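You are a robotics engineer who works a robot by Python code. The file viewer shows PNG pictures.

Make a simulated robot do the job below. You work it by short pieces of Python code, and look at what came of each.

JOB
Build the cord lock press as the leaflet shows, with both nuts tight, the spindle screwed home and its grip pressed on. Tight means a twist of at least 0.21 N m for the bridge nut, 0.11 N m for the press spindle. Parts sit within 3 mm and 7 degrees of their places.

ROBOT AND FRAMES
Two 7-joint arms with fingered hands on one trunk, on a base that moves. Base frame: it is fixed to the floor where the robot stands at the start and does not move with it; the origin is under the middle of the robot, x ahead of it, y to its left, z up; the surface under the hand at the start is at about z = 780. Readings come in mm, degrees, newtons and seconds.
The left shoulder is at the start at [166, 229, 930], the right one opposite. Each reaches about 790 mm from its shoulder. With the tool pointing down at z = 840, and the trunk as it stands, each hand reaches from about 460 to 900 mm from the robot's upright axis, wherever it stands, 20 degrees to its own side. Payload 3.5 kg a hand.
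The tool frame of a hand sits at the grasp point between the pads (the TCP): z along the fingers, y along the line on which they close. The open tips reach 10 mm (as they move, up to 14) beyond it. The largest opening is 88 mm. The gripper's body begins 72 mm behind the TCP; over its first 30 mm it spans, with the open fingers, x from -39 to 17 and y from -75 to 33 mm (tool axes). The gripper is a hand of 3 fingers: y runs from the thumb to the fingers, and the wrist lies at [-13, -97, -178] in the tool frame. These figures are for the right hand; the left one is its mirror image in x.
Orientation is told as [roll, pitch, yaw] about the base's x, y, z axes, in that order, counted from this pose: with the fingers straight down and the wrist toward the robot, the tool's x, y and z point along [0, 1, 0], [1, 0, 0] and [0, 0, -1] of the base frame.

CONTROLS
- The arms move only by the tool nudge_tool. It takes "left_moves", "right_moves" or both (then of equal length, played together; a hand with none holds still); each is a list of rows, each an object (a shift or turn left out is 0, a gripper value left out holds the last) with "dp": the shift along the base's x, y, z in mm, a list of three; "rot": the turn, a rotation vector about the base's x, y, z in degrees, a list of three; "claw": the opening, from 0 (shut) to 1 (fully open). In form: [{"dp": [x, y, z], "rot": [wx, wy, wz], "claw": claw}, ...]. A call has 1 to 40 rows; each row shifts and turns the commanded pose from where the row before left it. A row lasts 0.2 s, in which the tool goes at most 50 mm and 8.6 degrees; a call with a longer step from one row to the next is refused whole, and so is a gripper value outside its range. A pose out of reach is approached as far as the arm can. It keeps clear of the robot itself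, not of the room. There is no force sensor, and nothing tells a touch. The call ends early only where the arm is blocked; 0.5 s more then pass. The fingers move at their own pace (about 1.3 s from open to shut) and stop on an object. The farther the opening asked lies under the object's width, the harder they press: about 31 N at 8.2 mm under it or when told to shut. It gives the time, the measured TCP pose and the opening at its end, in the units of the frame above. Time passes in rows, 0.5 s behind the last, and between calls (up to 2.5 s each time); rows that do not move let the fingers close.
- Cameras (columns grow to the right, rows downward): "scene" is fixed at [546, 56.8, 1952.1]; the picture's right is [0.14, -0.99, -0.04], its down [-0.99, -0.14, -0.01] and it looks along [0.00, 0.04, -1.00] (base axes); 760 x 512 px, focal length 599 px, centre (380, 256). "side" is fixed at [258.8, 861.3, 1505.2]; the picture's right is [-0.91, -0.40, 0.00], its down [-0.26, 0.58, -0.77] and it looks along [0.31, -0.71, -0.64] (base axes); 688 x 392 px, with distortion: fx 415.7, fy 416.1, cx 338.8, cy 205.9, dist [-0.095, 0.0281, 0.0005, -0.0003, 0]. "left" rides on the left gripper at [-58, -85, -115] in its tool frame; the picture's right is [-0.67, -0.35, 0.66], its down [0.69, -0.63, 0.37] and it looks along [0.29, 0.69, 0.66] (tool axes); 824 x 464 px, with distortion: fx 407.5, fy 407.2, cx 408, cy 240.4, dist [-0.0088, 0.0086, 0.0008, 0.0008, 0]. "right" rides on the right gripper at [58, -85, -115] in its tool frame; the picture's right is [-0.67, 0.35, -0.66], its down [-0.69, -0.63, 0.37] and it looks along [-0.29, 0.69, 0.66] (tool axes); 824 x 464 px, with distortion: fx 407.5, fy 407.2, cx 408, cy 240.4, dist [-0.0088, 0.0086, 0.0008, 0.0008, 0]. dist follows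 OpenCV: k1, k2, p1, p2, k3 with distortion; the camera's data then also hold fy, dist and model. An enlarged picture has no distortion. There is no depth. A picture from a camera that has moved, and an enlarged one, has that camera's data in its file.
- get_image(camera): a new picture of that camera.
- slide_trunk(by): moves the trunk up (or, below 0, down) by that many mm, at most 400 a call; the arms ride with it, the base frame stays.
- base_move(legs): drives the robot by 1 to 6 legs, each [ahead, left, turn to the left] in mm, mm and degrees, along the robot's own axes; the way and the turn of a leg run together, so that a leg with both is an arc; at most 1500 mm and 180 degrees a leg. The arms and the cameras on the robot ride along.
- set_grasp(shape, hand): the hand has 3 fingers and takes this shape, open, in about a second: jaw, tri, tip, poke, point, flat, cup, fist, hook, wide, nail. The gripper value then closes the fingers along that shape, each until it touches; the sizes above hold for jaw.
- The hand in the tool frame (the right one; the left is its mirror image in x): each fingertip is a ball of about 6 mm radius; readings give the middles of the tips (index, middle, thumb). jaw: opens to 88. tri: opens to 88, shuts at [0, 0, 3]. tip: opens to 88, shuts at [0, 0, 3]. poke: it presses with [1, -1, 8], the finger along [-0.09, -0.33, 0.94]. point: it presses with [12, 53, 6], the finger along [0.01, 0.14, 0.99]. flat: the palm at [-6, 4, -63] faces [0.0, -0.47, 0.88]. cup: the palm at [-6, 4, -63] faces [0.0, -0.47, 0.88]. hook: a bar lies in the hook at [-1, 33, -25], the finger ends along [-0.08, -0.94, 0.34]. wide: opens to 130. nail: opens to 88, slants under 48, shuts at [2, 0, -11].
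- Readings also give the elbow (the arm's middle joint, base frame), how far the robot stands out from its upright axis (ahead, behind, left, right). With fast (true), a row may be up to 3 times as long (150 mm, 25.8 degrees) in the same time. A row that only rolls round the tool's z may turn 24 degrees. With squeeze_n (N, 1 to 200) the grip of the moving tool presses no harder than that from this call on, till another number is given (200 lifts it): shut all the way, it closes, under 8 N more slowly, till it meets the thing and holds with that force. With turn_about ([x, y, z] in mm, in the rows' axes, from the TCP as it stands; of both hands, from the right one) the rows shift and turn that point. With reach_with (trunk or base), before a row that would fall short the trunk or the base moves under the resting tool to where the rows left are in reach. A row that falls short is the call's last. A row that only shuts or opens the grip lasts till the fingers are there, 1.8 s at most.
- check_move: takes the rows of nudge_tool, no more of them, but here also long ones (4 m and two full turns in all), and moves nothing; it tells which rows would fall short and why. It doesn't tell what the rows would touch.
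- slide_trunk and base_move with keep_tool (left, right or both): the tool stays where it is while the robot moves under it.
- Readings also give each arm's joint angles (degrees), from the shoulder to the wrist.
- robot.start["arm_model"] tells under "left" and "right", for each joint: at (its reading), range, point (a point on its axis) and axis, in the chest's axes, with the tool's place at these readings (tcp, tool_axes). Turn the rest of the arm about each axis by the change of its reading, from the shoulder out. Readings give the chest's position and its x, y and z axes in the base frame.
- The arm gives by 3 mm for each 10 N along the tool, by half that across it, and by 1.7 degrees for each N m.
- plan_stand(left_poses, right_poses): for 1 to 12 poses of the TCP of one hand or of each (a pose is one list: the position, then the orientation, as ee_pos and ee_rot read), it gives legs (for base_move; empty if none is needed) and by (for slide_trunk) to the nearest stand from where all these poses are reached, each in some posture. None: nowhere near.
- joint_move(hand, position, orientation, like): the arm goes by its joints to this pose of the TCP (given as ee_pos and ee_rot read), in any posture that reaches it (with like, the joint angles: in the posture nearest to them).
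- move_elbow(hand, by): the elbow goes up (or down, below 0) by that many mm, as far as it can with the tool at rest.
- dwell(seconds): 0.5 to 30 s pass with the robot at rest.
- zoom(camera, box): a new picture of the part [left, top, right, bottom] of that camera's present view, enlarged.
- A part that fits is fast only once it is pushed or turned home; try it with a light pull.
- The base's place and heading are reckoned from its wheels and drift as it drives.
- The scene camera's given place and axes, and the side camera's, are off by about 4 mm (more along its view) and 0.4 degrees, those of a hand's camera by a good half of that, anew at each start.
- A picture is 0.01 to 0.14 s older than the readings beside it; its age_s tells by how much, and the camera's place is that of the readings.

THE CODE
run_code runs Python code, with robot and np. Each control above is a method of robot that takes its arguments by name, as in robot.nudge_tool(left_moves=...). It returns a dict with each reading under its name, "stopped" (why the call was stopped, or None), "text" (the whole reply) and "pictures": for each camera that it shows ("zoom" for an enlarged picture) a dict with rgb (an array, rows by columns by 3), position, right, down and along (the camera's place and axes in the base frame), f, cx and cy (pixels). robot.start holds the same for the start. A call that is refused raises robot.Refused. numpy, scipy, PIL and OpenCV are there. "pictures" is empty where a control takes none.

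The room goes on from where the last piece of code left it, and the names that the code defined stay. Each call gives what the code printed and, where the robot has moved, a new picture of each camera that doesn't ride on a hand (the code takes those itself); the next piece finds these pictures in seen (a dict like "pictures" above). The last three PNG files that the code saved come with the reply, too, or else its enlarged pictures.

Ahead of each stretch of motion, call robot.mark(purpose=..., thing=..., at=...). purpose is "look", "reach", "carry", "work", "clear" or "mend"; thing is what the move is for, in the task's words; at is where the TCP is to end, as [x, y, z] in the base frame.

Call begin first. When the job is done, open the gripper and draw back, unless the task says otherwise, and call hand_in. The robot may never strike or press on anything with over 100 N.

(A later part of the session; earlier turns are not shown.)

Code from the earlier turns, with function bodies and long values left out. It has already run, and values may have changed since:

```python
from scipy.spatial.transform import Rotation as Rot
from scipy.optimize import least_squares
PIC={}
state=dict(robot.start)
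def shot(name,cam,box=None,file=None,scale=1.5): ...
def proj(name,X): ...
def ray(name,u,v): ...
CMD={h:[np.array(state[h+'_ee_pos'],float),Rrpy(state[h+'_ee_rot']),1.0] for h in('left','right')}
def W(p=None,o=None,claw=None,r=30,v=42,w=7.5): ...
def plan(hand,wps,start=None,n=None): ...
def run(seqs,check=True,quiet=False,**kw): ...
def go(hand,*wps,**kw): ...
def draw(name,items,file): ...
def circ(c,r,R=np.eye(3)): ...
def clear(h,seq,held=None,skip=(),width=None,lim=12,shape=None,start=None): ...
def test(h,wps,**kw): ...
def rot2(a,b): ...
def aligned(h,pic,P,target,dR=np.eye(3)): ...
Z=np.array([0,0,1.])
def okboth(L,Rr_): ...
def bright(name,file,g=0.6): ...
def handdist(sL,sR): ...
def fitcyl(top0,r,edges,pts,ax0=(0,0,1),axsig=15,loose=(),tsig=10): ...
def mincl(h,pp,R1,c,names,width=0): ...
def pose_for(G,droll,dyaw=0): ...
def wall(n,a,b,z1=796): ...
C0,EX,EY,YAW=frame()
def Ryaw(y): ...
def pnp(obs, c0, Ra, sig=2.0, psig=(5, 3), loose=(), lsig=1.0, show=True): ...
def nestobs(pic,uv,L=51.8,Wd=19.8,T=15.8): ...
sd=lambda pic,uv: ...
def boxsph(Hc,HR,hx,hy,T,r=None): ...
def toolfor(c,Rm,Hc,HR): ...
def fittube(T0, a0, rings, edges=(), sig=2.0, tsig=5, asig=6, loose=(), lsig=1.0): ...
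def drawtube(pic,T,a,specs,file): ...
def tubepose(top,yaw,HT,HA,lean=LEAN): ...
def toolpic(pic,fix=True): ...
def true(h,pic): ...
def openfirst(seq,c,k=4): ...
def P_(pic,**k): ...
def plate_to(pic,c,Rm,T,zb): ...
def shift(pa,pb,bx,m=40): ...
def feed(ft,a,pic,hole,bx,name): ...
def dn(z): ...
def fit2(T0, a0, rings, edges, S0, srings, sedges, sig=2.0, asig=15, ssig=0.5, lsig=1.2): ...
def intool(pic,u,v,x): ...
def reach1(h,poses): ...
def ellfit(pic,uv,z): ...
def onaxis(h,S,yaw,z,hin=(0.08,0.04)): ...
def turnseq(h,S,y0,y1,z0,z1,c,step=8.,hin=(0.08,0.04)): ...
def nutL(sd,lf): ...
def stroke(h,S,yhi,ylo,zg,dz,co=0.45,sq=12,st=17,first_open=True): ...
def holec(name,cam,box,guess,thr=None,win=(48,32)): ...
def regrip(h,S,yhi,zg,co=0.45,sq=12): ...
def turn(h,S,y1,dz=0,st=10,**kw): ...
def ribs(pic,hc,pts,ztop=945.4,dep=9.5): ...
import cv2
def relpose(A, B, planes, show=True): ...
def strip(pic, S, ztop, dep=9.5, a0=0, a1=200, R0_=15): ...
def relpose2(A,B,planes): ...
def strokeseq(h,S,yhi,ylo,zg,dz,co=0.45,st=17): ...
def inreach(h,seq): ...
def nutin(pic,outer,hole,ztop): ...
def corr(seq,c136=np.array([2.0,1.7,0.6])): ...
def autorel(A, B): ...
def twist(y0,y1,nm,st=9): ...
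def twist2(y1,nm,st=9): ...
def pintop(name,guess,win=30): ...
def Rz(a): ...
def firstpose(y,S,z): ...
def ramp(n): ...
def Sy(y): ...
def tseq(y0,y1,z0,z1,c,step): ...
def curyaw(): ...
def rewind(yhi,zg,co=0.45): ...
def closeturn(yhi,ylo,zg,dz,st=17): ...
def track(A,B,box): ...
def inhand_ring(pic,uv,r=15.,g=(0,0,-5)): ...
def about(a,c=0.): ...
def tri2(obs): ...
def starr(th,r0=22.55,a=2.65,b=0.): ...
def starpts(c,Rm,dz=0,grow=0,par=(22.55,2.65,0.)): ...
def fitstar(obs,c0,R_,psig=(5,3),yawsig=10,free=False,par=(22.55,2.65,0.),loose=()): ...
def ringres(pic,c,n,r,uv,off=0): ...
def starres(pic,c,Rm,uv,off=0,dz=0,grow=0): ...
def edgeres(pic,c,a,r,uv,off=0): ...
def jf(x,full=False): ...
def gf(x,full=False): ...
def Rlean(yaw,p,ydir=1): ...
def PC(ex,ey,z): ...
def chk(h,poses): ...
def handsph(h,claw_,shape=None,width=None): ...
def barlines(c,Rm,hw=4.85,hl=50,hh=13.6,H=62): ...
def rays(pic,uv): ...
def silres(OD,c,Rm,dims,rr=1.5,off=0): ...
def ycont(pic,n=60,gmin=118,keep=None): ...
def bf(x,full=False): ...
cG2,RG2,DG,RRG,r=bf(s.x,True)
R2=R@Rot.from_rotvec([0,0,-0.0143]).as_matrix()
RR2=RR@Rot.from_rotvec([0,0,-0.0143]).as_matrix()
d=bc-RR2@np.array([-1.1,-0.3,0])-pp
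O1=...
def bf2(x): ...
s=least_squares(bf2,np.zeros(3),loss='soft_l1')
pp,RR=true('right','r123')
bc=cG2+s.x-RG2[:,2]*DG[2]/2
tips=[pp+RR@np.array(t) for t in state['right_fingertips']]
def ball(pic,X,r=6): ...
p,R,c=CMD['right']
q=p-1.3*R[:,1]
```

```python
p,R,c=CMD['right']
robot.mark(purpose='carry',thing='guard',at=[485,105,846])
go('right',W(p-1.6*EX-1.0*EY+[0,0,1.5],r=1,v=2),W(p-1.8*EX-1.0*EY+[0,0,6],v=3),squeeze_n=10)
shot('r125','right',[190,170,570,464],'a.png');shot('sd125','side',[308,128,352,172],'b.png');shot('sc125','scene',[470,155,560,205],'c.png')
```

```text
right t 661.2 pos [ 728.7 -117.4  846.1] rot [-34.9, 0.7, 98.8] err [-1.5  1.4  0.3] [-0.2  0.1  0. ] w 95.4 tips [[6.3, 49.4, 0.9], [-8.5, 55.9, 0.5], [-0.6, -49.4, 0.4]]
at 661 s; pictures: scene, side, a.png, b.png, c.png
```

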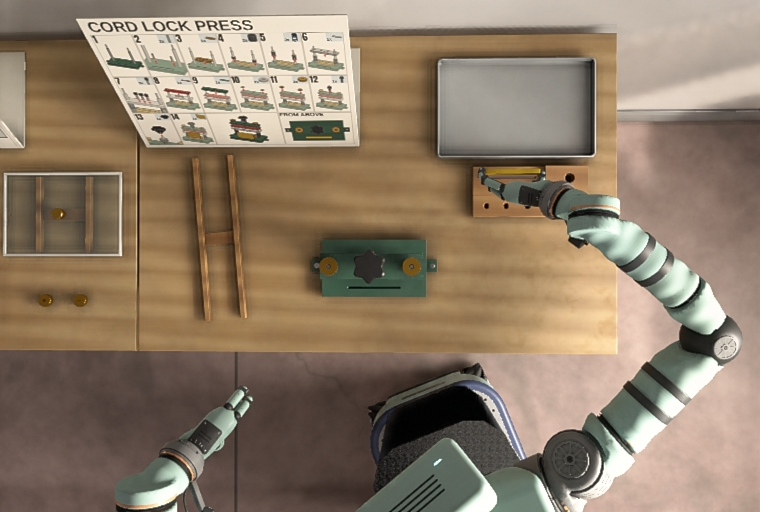

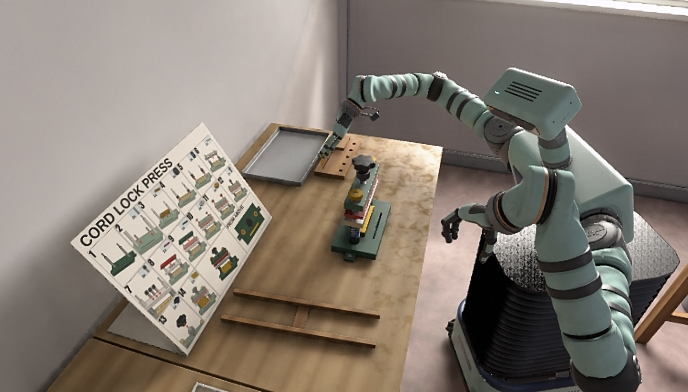

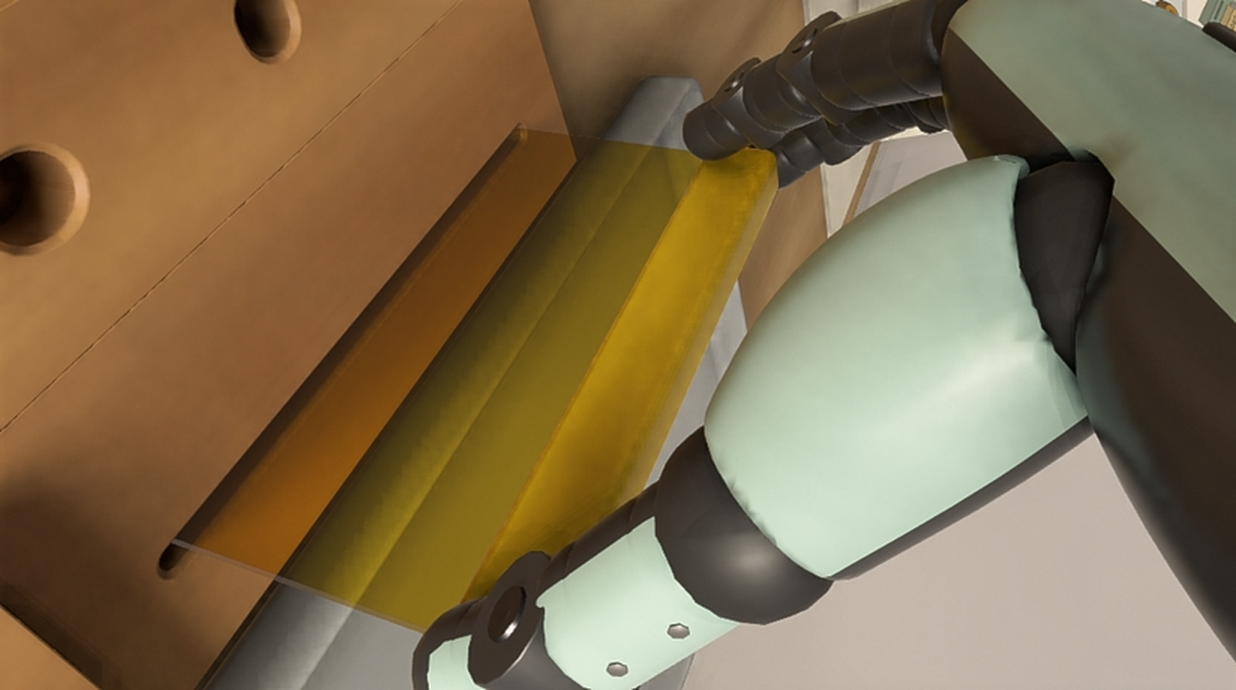

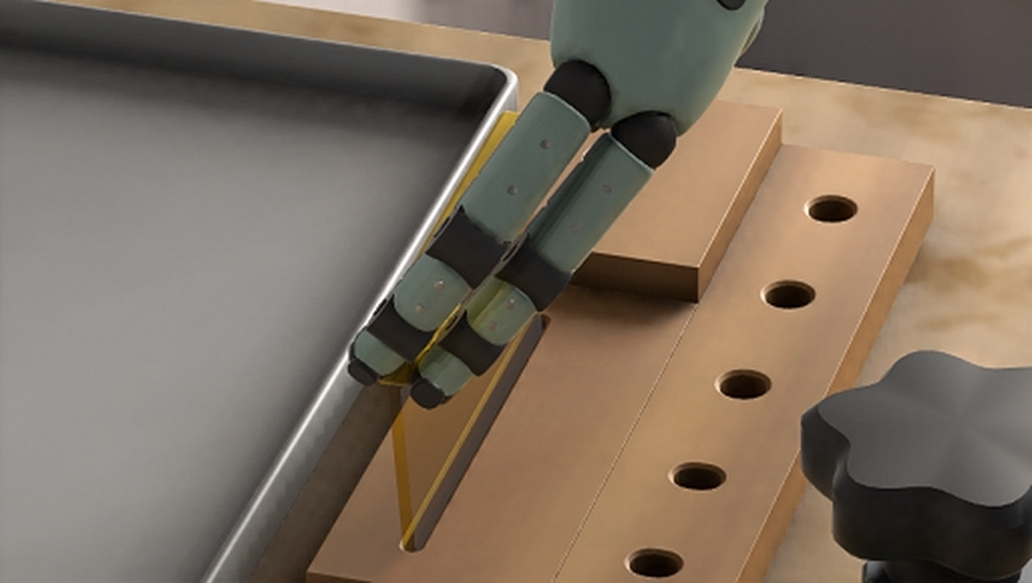

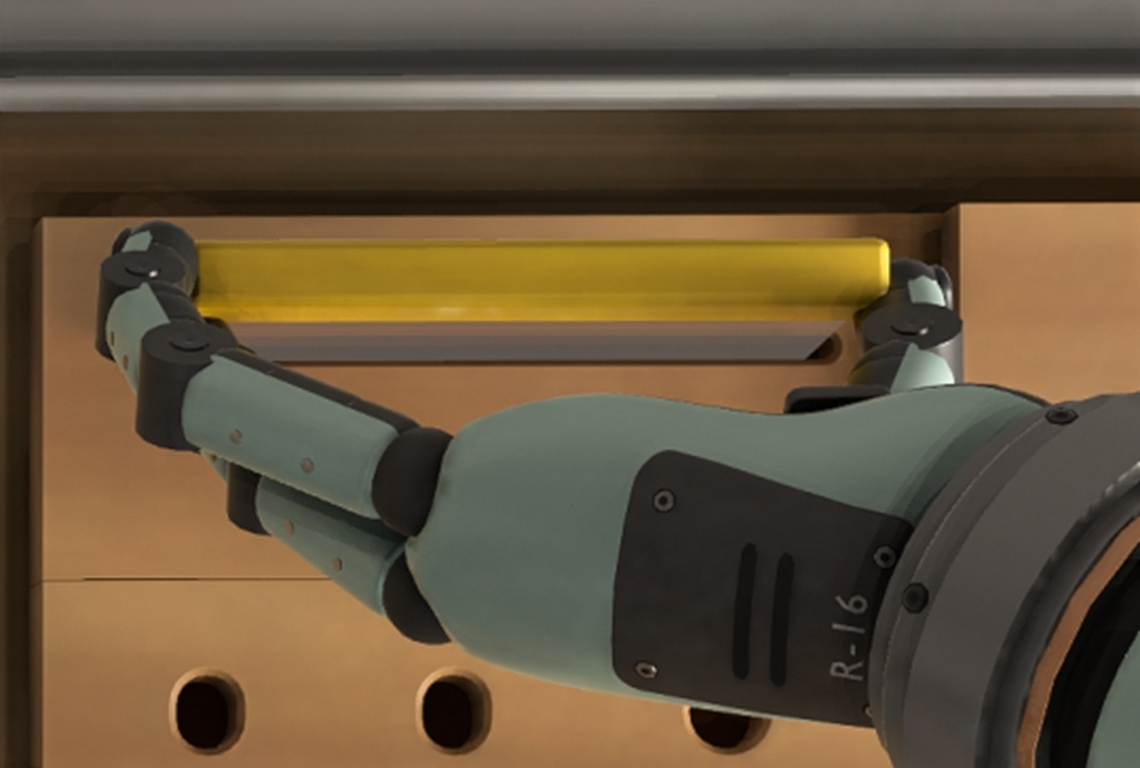

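```python
shot('sc126a','scene',[528,163,558,185],'a.png');shot('sc126b','scene',[472,163,502,185],'b.png');shot('r126','right',[370,190,470,260],'c.png')
```

```text
at 661 s; pictures: a.png, b.png, c.png
```

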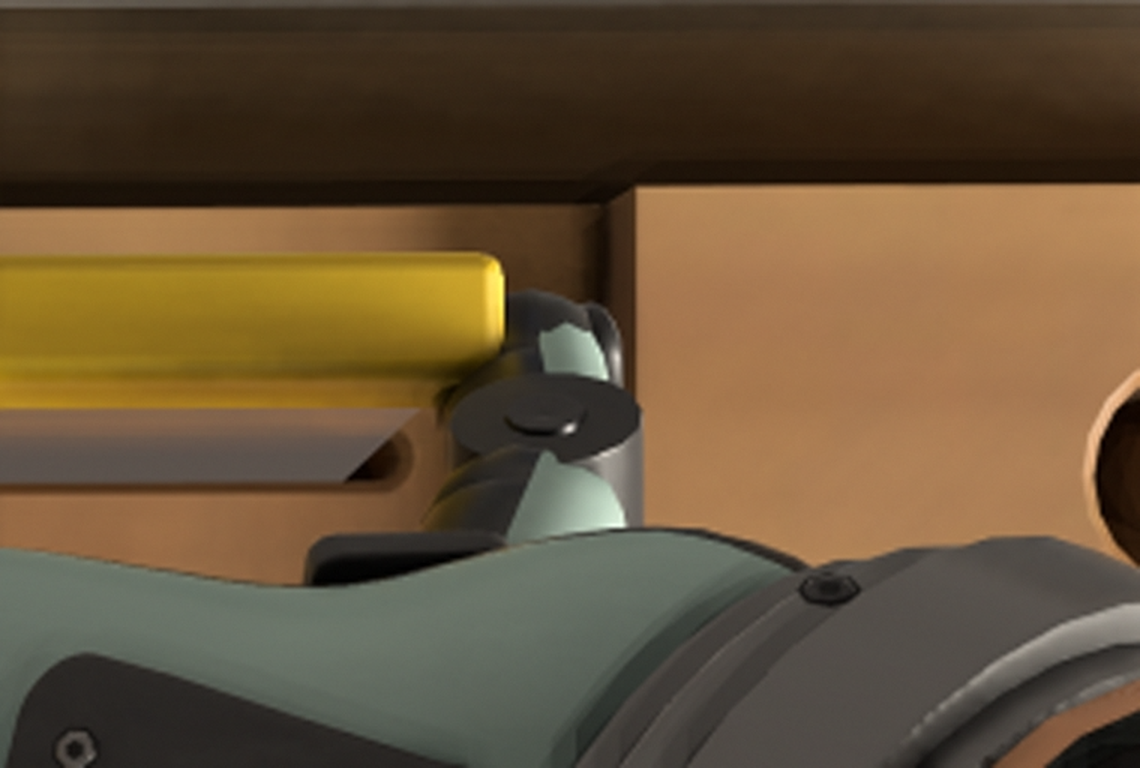

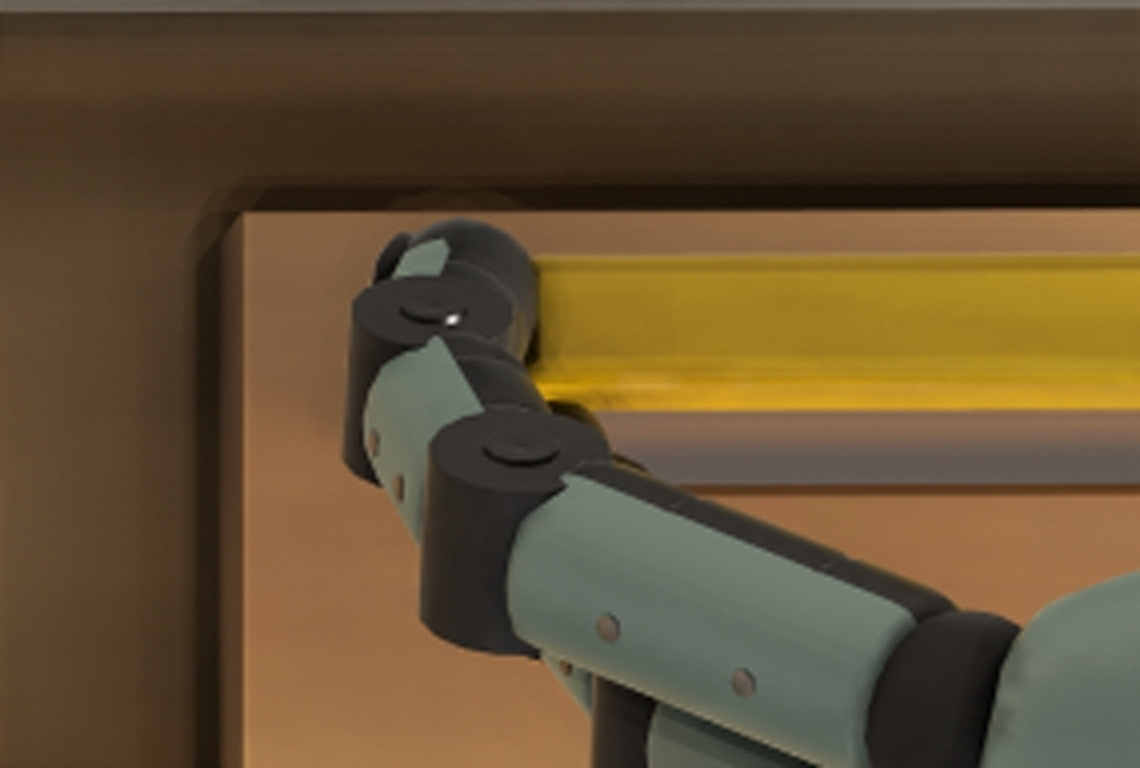

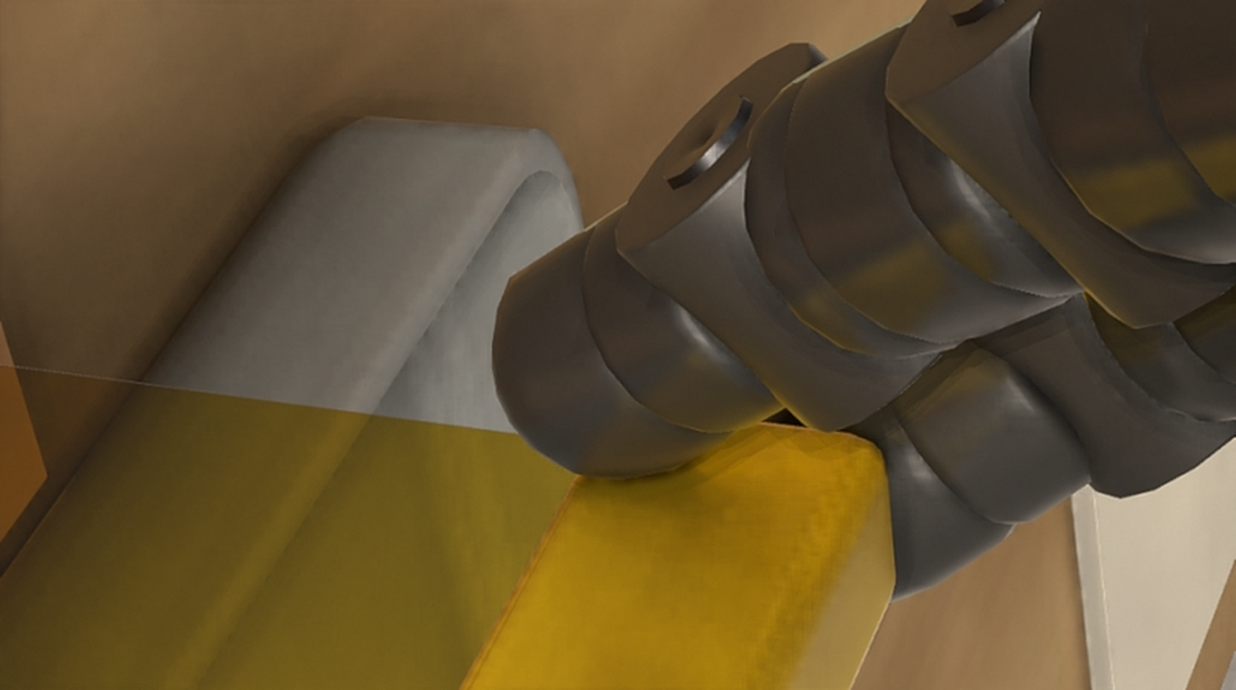

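```python
p,R,c=CMD['right']
robot.mark(purpose='mend',thing='guard',at=[729,-117,841])
q=p+[0,0,-4.8]
run({'right':plan('right',[W(q,v=3)])+[(q,R,0.75),(q,R,0.84)]},squeeze_n=10)
shot('r127','right',[190,170,570,464],'a.png');shot('sd127','side',[308,128,352,172],'b.png');shot('sc127','scene',[470,155,560,205],'c.png')
```

```text
right t 663.2 pos [ 728.2 -117.8  841.9] rot [-35.0, 0.7, 98.7] err [-2.   1.   0.9] [-0.2 -0.  -0.1] w 109.1 tips [[5.6, 60.2, -3.9], [-9.1, 61.6, -3.3], [-0.9, -59.7, -3.9]]
at 663 s; pictures: scene, side, a.png, b.png, c.png
```

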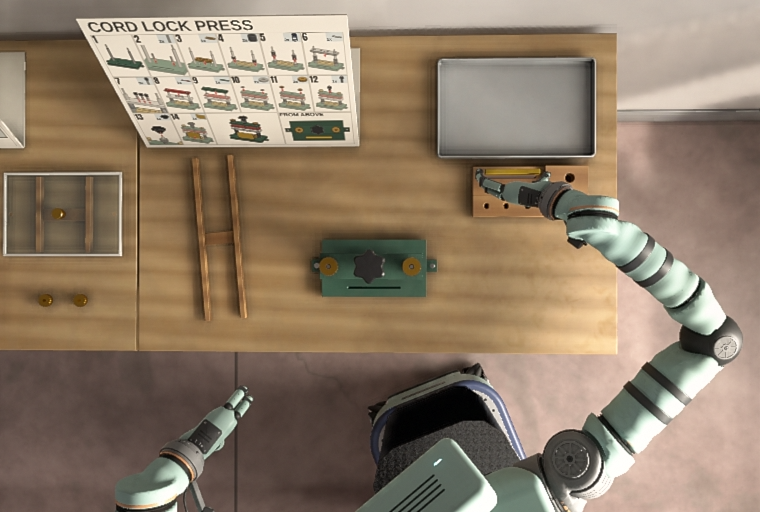

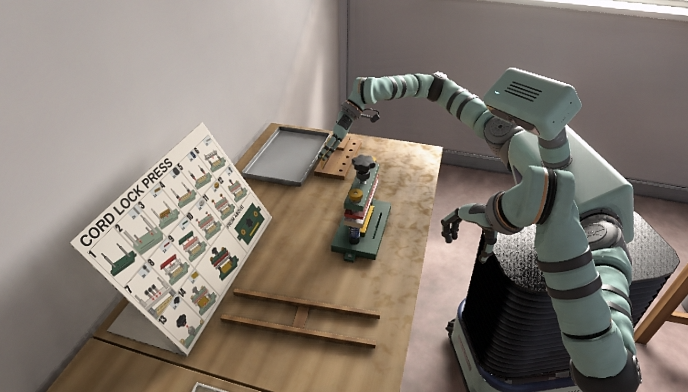

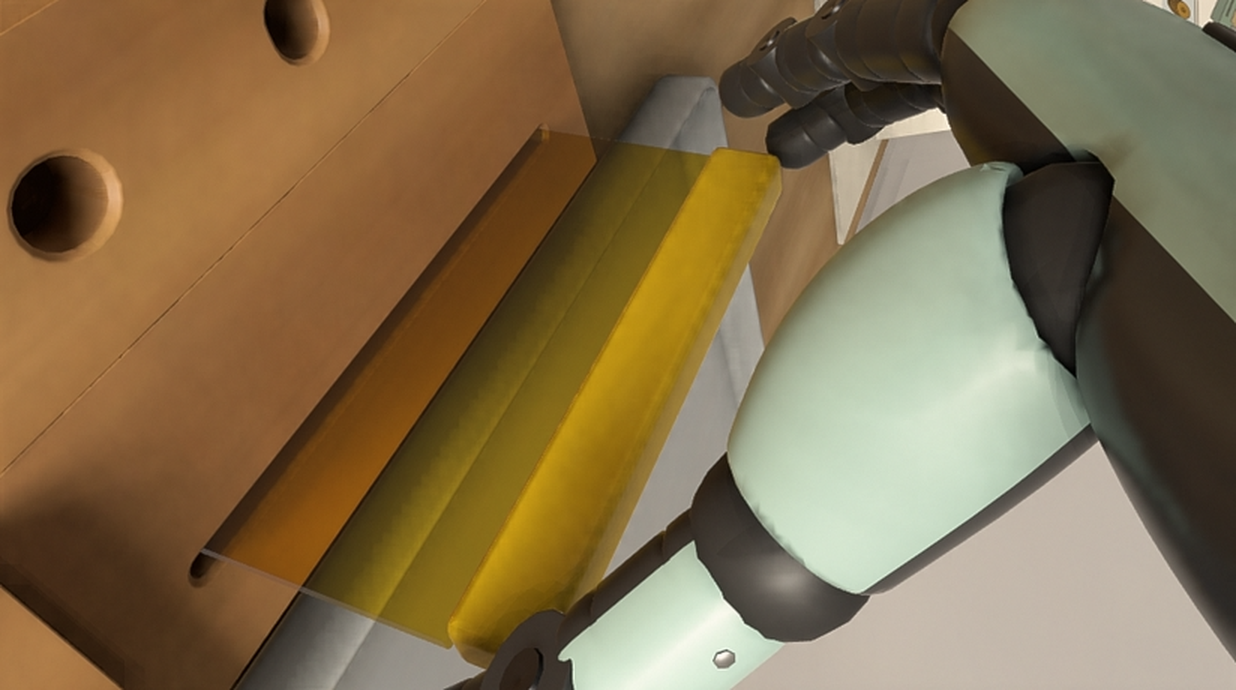

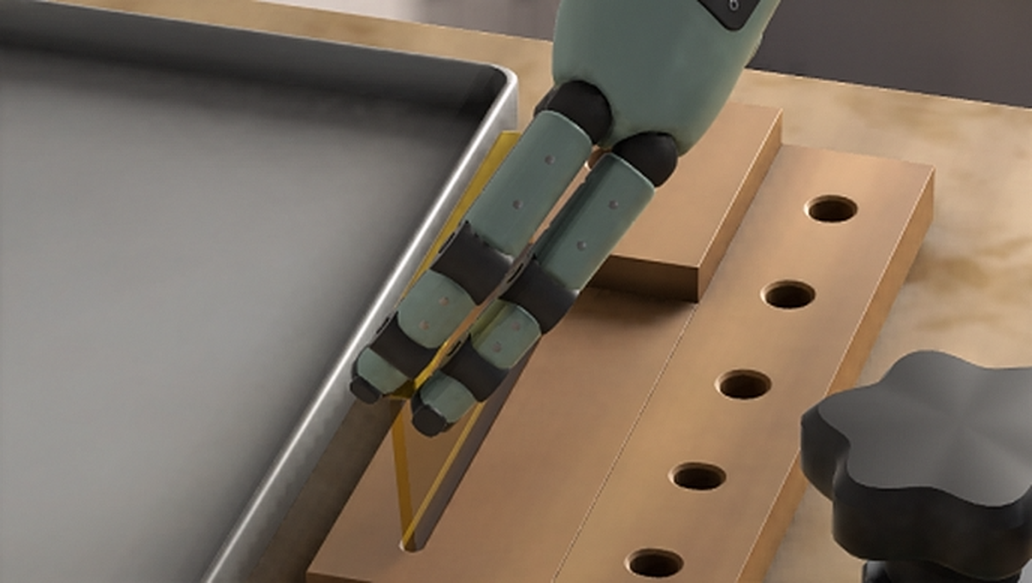

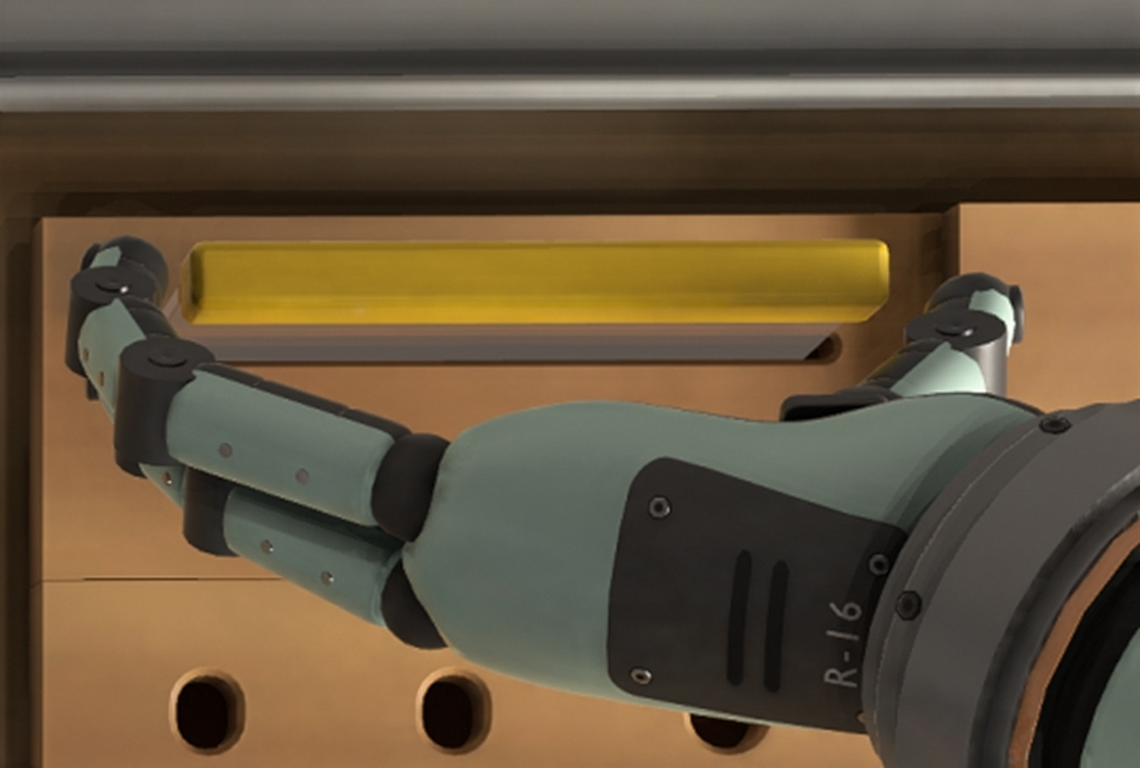

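```python
O1=rays('r127',[(712,153),(725,148),(750,151),(773,155),(780,170),(779,198),(730,305),(670,435),(612,560),(650,262),(580,390),(510,517),(451,622),(449,635),(462,658),(480,666)])
O2=rays('sc127',[(180,275),(180,305),(192,322),(400,324),(600,323),(860,321),(878,315),(889,295),(889,255),(880,240),(700,240),(450,241),(205,242),(190,252)])
O3=rays('sd127',[(503,132),(518,131),(470,188),(435,247),(390,398),(404,399)])
def sheetres(pic,c,Rm,off,uv,m0,m1):
    a=proj(pic,c+off+Rm@np.array(m0,float))[0];b=proj(pic,c+off+Rm@np.array(m1,float))[0];t=(b-a)/np.linalg.norm(b-a);n=np.array([t[1],-t[0]]);return (np.array(uv,float)-a)@n
def bf(x,full=False):
    c=cG2+x[:3];Rm=Rot.from_rotvec(np.radians(x[3:6])).as_matrix()@RG2;off=x[6:9]
    r=[silres(O1,c,Rm,DG,RRG,off)/.15,silres(O2,c,Rm,DG,RRG)/.15,silres(O3,c,Rm,DG,RRG)/.25,
       sheetres('r127',c,Rm,off,[(203,549),(300,587)],(-1.5,-50,-14),(-1.5,-50,-54))/1.5,sheetres('r127',c,Rm,off,[(548,131),(640,144)],(-1.5,50,-14),(-1.5,50,-54))/1.5,
       sheetres('sd127',c,Rm,0,[(397,430),(406,520)],(0,50,-14),(0,50,-54))/1.]
    if full:return c,Rm,off,r
    return np.concatenate(r+[x[3:6]/4,off/2])
s=least_squares(bf,np.zeros(9),loss='soft_l1');c3,R3,off,r=bf(s.x,True)
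print(c3.round(2),Rot.from_matrix(R3).as_euler('xyz',degrees=True).round(2),'off',off.round(2));[print(q.round(1)) for q in r]
pp,RR=true('right','r127');bc=c3+off-R3[:,2]*DG[2]/2
print('bar in tool',(RR.T@(bc-pp)).round(2),(RR.T@R3[:,1]).round(4))
# wanted: tool pose in the guard's frame
th=np.array([-0.6,-53.5,-1.6]);mi=np.array([-9.2,56.5,0.3])
tg=np.array([1.0,-55.5,-0.5]);mg=np.array([0.2,54.5,0.])
Rb=Rlean(0,22);Rb=rot2(Rb@((mi-th)/np.linalg.norm(mi-th)),(mg-tg)/np.linalg.norm(mg-tg))@Rb
tb=(tg+mg)/2-Rb@((th+mi)/2)
ix=tb+Rb@np.array([5.3,51.5,1.5]);print('index in guard frame',ix.round(1),'bar centre in tool',(-Rb.T@tb).round(2))
Pw=bc+R3@tb;Rw=R3@Rb
p,R,c=CMD['right'];qn=p+(Pw-pp);Rn=Rw@RR.T@R;print(qn-p,np.degrees(Rot.from_matrix(Rn@R.T).as_rotvec()))
Rv=Rz(8)@Rb
for z in (843,858):
    clear('right',[(PC(-42.1,0,z)+Rz(8)@tb,Rv,cc) for cc in (0.77,0.88)],start=(PC(-42.1,0,z)+Rz(8)@tb,Rv,0.77),lim=30)
print(chk('right',[(qn,Rn),(qn+[0,0,45],Rn)]+[(w+Rz(8)@tb,Rv) for w in [PC(-52,-175,890),PC(-52,-80,890),PC(-52,0,885),PC(-42,0,865),PC(-42,0,843),PC(-62,0,880)]]))
```

```text
[ 733.83 -117.78  847.84] [-0.2   3.23  7.83] off [-0.51  1.47  0.81]
[ 1.  -0.4  0.4 -0.3 -0.3  1.5  1.2  0.4 -0.4  1.9  0.2 -0.6 -0.3  0.4  0.2 -2.4]
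[ 0.2  0.3 -0.8  1.5  0.8 -0.7  2.8 -0.8 -0.4  1.   1.   0.6  0.2 -0.9]
[-0.3  0.5 -1.5 -1.8 -0.1 -0.5]
[-0.2  0.5]
[-0.  -0.5]
[-0.4 -0.1]
bar in tool [-4.28  2.5   2.53] [-0.0166  0.9999  0.0011]
index in guard frame [-12.3  48.5  -6.5] bar centre in tool [-4.48  2.05 -1.09]
[ 1.18665037  0.34961025 -2.10628355] [-2.75898528 16.01687717  3.94977418]
rows 2 near: {'colR': (28.3, 'thumb', 1), 'nest': (28.1, 'thumb', 0), 'spR': (23.1, 'thumb', 1), 'spL': (26.1, 'middle', 0), 'silverP': (16.0, 'middle', 0), 'redP': (20.2, 'middle', 0), 'bridge': (19.4, 'palm', 1), 'nutR': (24.6, 'wrist', 0), 'spindle': (27.9, 'palm', 0)}
rows 2 near: {'colR': (28.3, 'thumb', 1), 'grip': (23.7, 'palm', 0), 'spR': (23.2, 'thumb', 0), 'spL': (26.2, 'middle', 0), 'silverP': (13.2, 'thumb', 0), 'redP': (17.6, 'middle', 0), 'bridge': (20.8, 'middle', 0), 'spindle': (27.9, 'palm', 0)}
every row is in reach
at 663 s; pictures: scene, side
```

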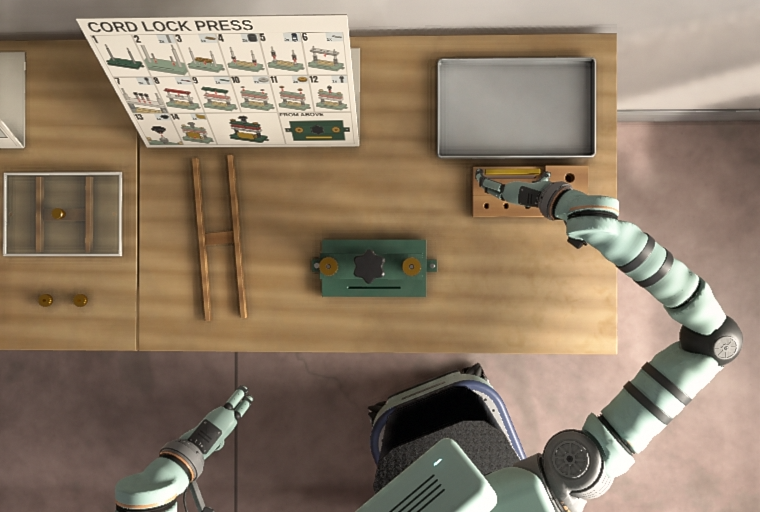

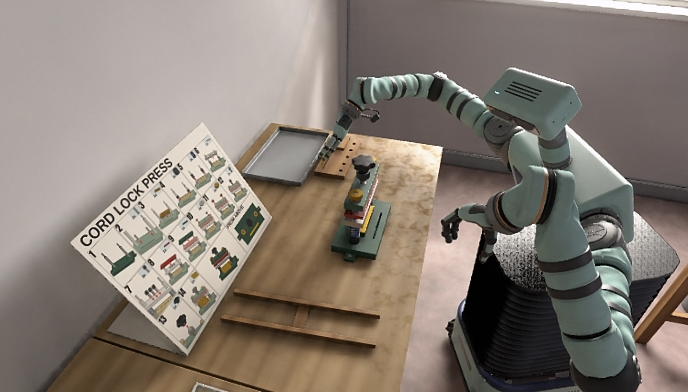

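```python
p,R,c=CMD['right']
go('right',W(qn,Rn,0.85,w=5),squeeze_n=12)
shot('r128','right',[190,170,570,464],'a.png');shot('sd128','side',[308,128,352,172],'b.png');shot('sc128','scene',[470,155,560,205],'c.png')
```

```text
right t 664.5 pos [ 729.8 -118.1  839.5] rot [-19.0, 0.5, 103.0] err [-1.6  0.4  0.6] [-0.3 -0.3  0.2] w 108.9 tips [[4.8, 61.0, -3.7], [-9.1, 61.6, -3.3], [-0.1, -60.8, -5.5]]
at 665 s; pictures: scene, side, a.png, b.png, c.png
```

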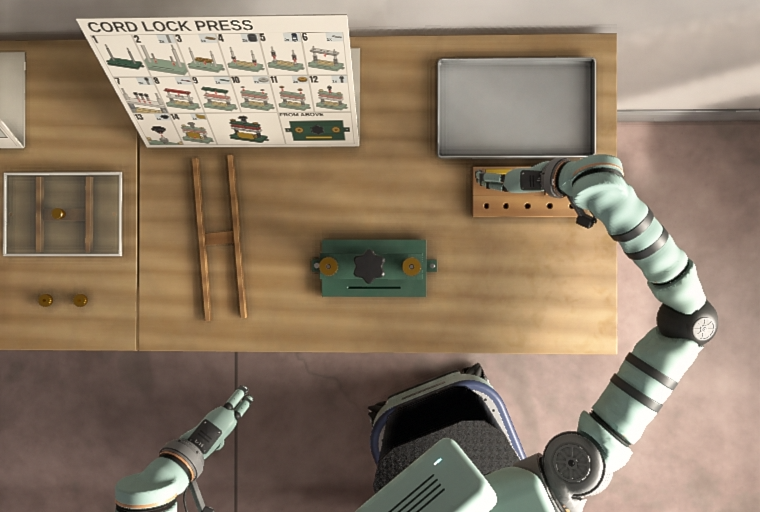

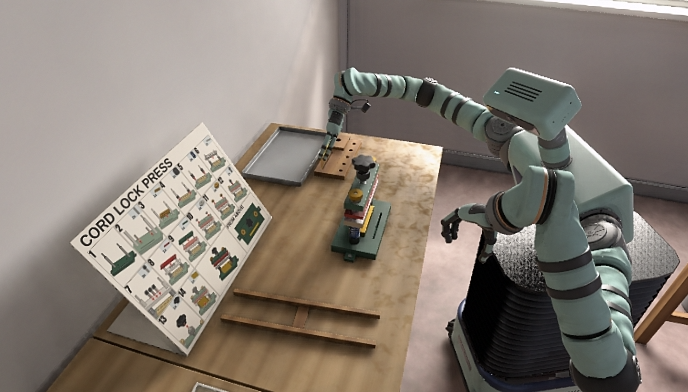

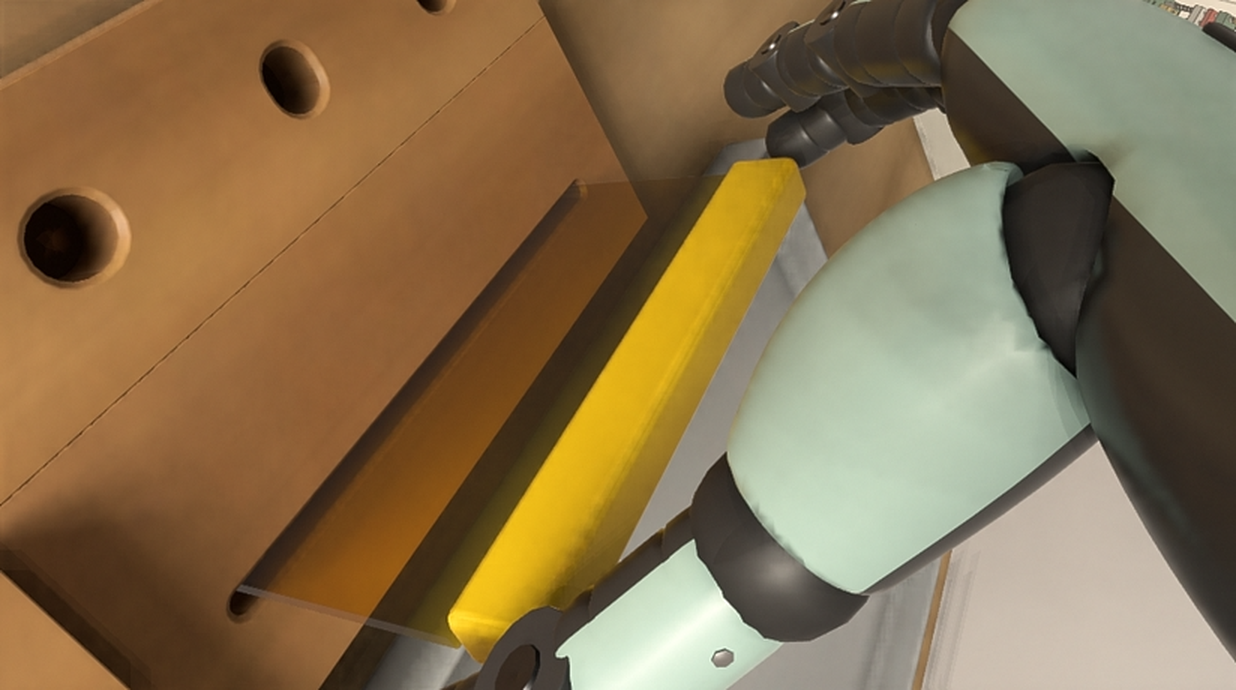

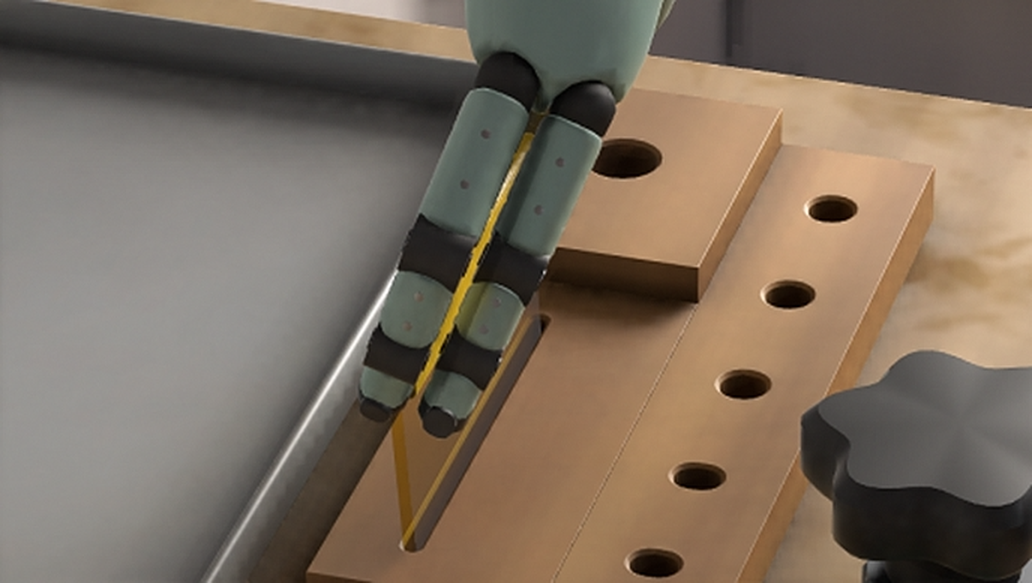

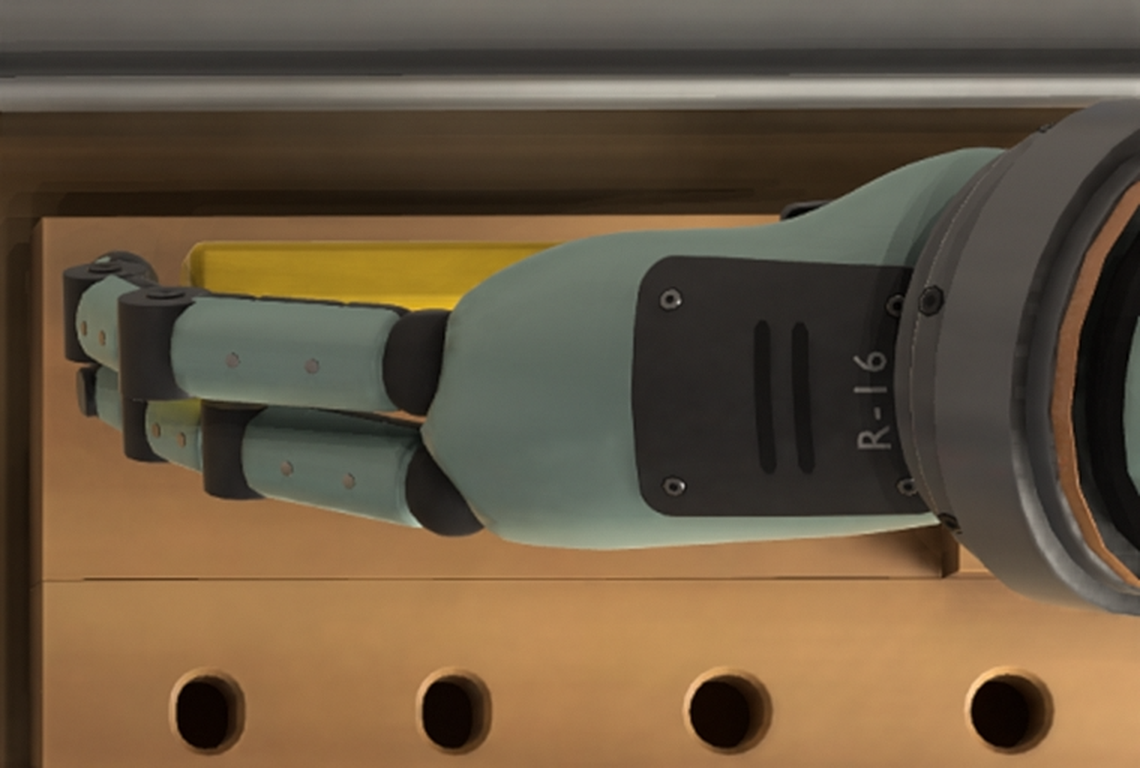

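```python
O1=rays('r128',[(731,167),(740,161),(765,159),(790,158),(799,168),(806,195),(760,285),(700,405),(630,543),(670,262),(600,373),(520,498),(451,607),(448,620),(465,648),(480,662)])
def bf2(x): return np.r_[silres(O1,c3,R3,DG,RRG,x[:3])/.15,sheetres('r128',c3,R3,x,[(240,585),(370,619)],(-1.5,-50,-14),(-1.5,-50,-54))/1.5,x/3]
s=least_squares(bf2,np.zeros(3),loss='soft_l1');pp,RR=true('right','r128');bc=c3+s.x-R3[:,2]*DG[2]/2
print(s.x.round(2),s.fun.round(1),np.sqrt(np.diag(np.linalg.inv(s.jac.T@s.jac))).round(2),'bar in tool',(RR.T@(bc-pp)).round(2),(RR.T@R3[:,1]).round(4))
for n,t in(('thumb',th),('middle',mi),('index',np.array([5.3,51.5,1.5]))): print(n,(R3.T@(pp+RR@t-bc)).round(1))
```

```text
[-1.03  0.78  0.66] [ 0.6 -0.4 -0.5 -0.9  1.2  0.6  0.3  1.5  1.8  1.5  1.1  1.7  1.6  0.  -0.6 -2.1  0.3  1.3 -0.3  0.3  0.2] [0.15 0.2  0.2 ] bar in tool [-4.33  1.66 -1.85] [-0.0848  0.9961  0.0231]
thumb [  1.5 -55.3  -1.1]
middle [ 0.5 55.1 -0.7]
index [-12.   48.9  -7.3]
at 665 s; pictures: none, as the robot has not moved
```

```python
p,R,c=CMD['right']
run({'right':[(p,R,0.80),(p,R,0.75),(p,R,0.69)]},squeeze_n=12)
shot('r129a','right',[190,170,570,464],'a.png')
robot.mark(purpose='carry',thing='guard',at=[481,105,843])
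go('right',W(p+R3[:,2]*5,v=2.5),squeeze_n=12)
shot('r129b','right',[190,170,570,464],'b.png');shot('sd129','side',[308,128,352,172],'c.png')
```

```text
right t 666.2 pos [ 730.5 -120.4  840. ] rot [-19.1, 0.5, 102.8] err [-0.9 -1.9  1.1] [-0.2 -0.4 -0. ] w 90.5 tips [[5.3, 40.6, 5.5], [-9.1, 57.5, 0.6], [0.3, -51.0, 0.5]]
right t 667.5 pos [ 730.3 -119.2  844.4] rot [-19.1, 0.6, 103.0] err [-1.4 -0.8  0.5] [-0.3 -0.4  0.2] w 92.7 tips [[5.1, 48.8, 3.2], [-8.7, 55.6, 0.9], [0.2, -51.8, -0.6]]
at 668 s; pictures: scene, side, a.png, b.png, c.png
```

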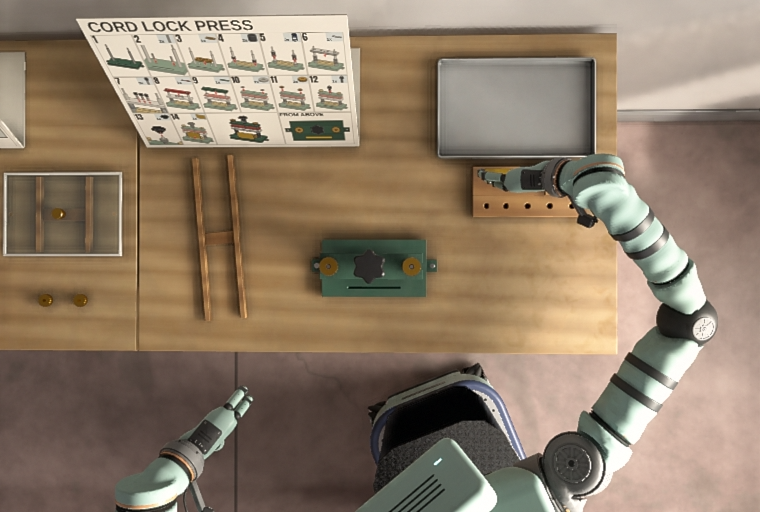

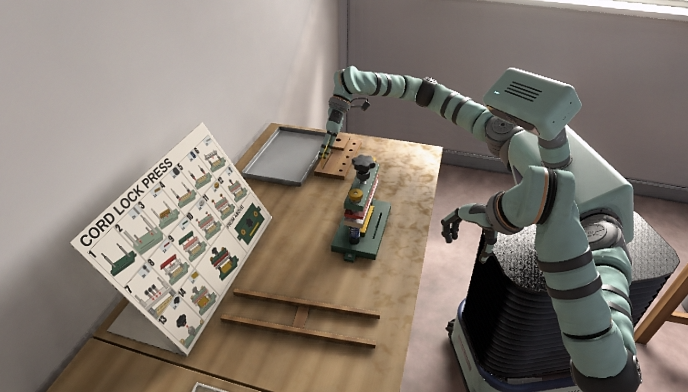

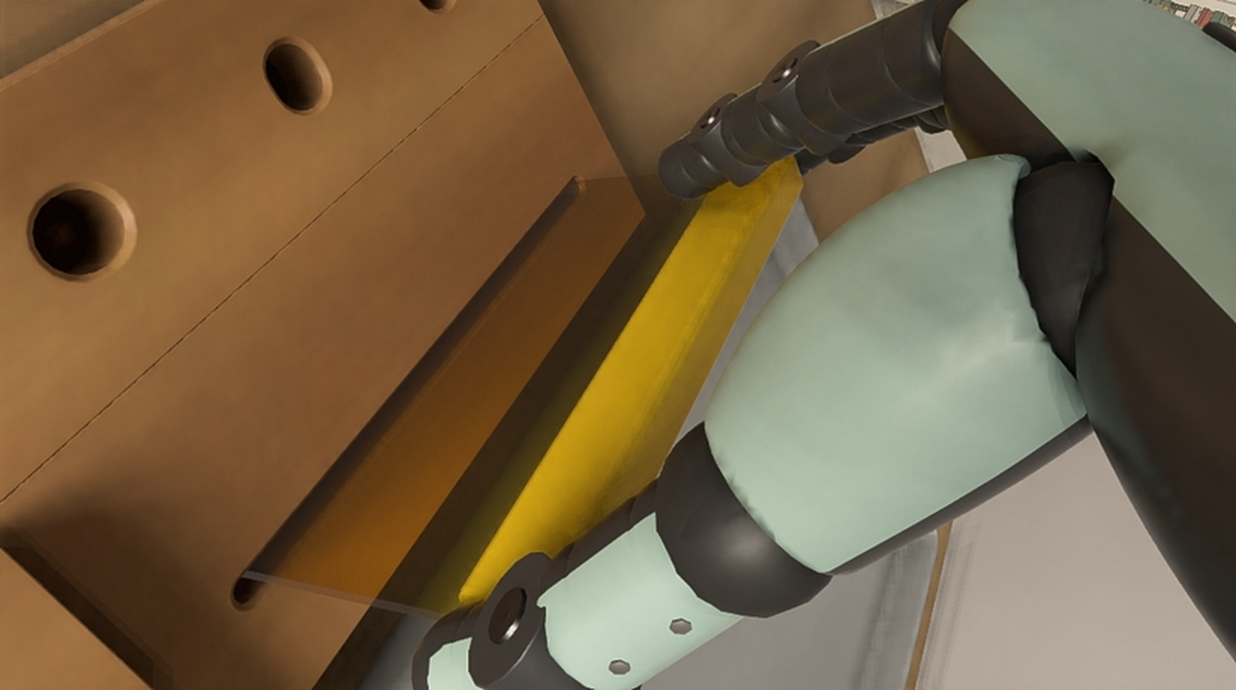

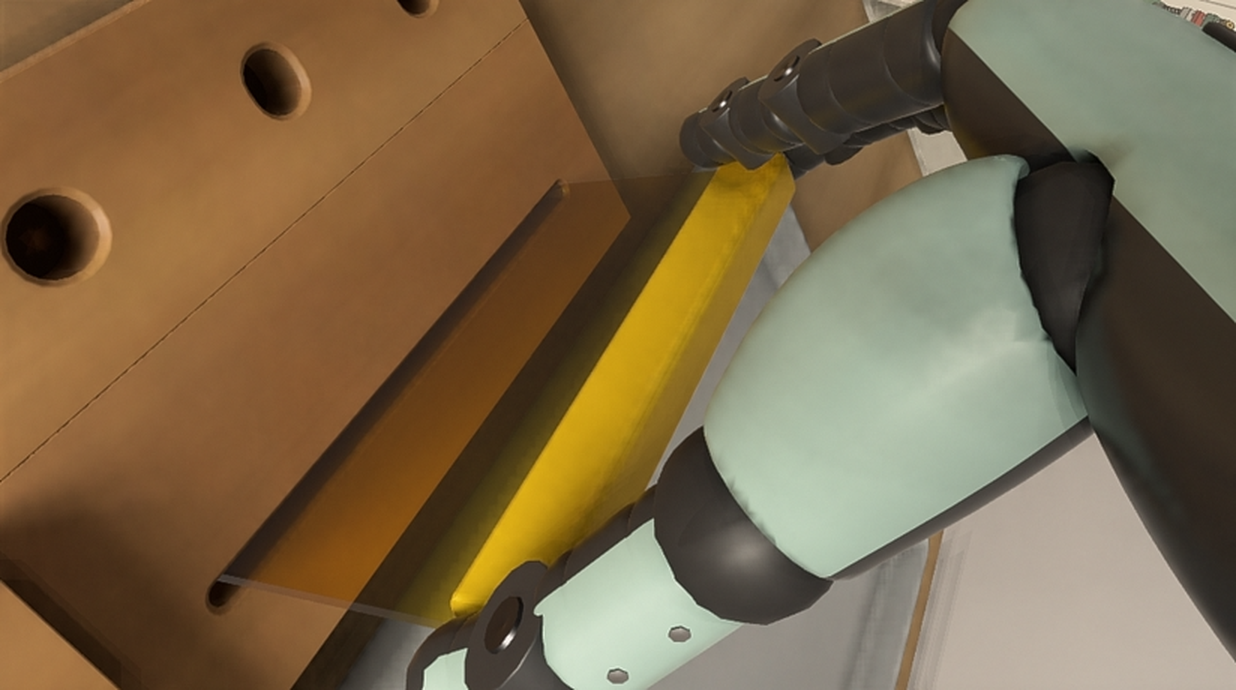

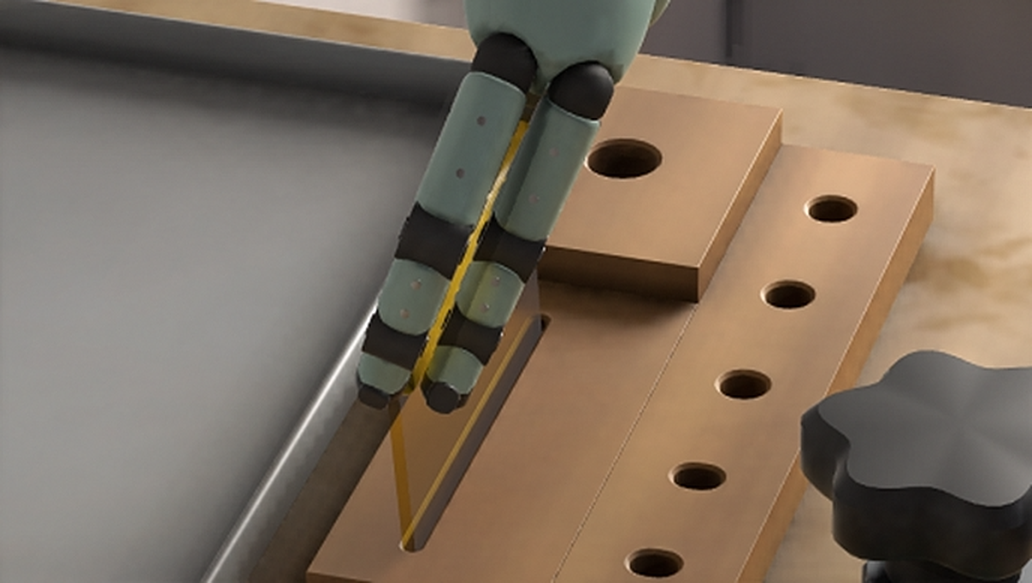

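```python
p,R,c=CMD['right']
go('right',W(p+R3[:,2]*4,v=2.5),squeeze_n=12)
shot('r130','right',[190,170,570,464],'b.png');shot('sd130','side',[308,128,352,172],'c.png')
def flow(A,B,pts,win=21):
    g=lambda n:cv2.cvtColor(np.asarray(PIC[n]['rgb']).astype('uint8'),cv2.COLOR_RGB2HSV)
    def ch(n):
        im=np.asarray(PIC[n]['rgb']).astype(float);y=np.clip((im[...,1]-im[...,2]-40)*4,0,255);return y.astype('uint8')
    s=PIC[A]['scale'];f=(np.array(pts,'float32')/s).reshape(-1,1,2);f2,ok,e=cv2.calcOpticalFlowPyrLK(ch(A),ch(B),f,None,winSize=(win,win),maxLevel=2);return ((f2-f)[:,0]*s).round(1)
print(flow('r129b','r130',[(452,607),(794,182)]),flow('r129a','r129b',[(461,598),(801,178)]))
```

```text
right t 668.6 pos [ 729.3 -118.3  848.7] rot [-19.1, 0.6, 103.0] err [-2.6  0.1  0.8] [-0.3 -0.4  0.2] w 93.6 tips [[5.1, 49.0, 2.0], [-9.0, 57.4, 0.5], [1.3, -51.6, -0.5]]
[[-9.9 -2.8]
 [ 0.5  0. ]] [[-15.7  13.8]
 [ -7.2   2.4]]
at 669 s; pictures: scene, side, b.png, c.png
```

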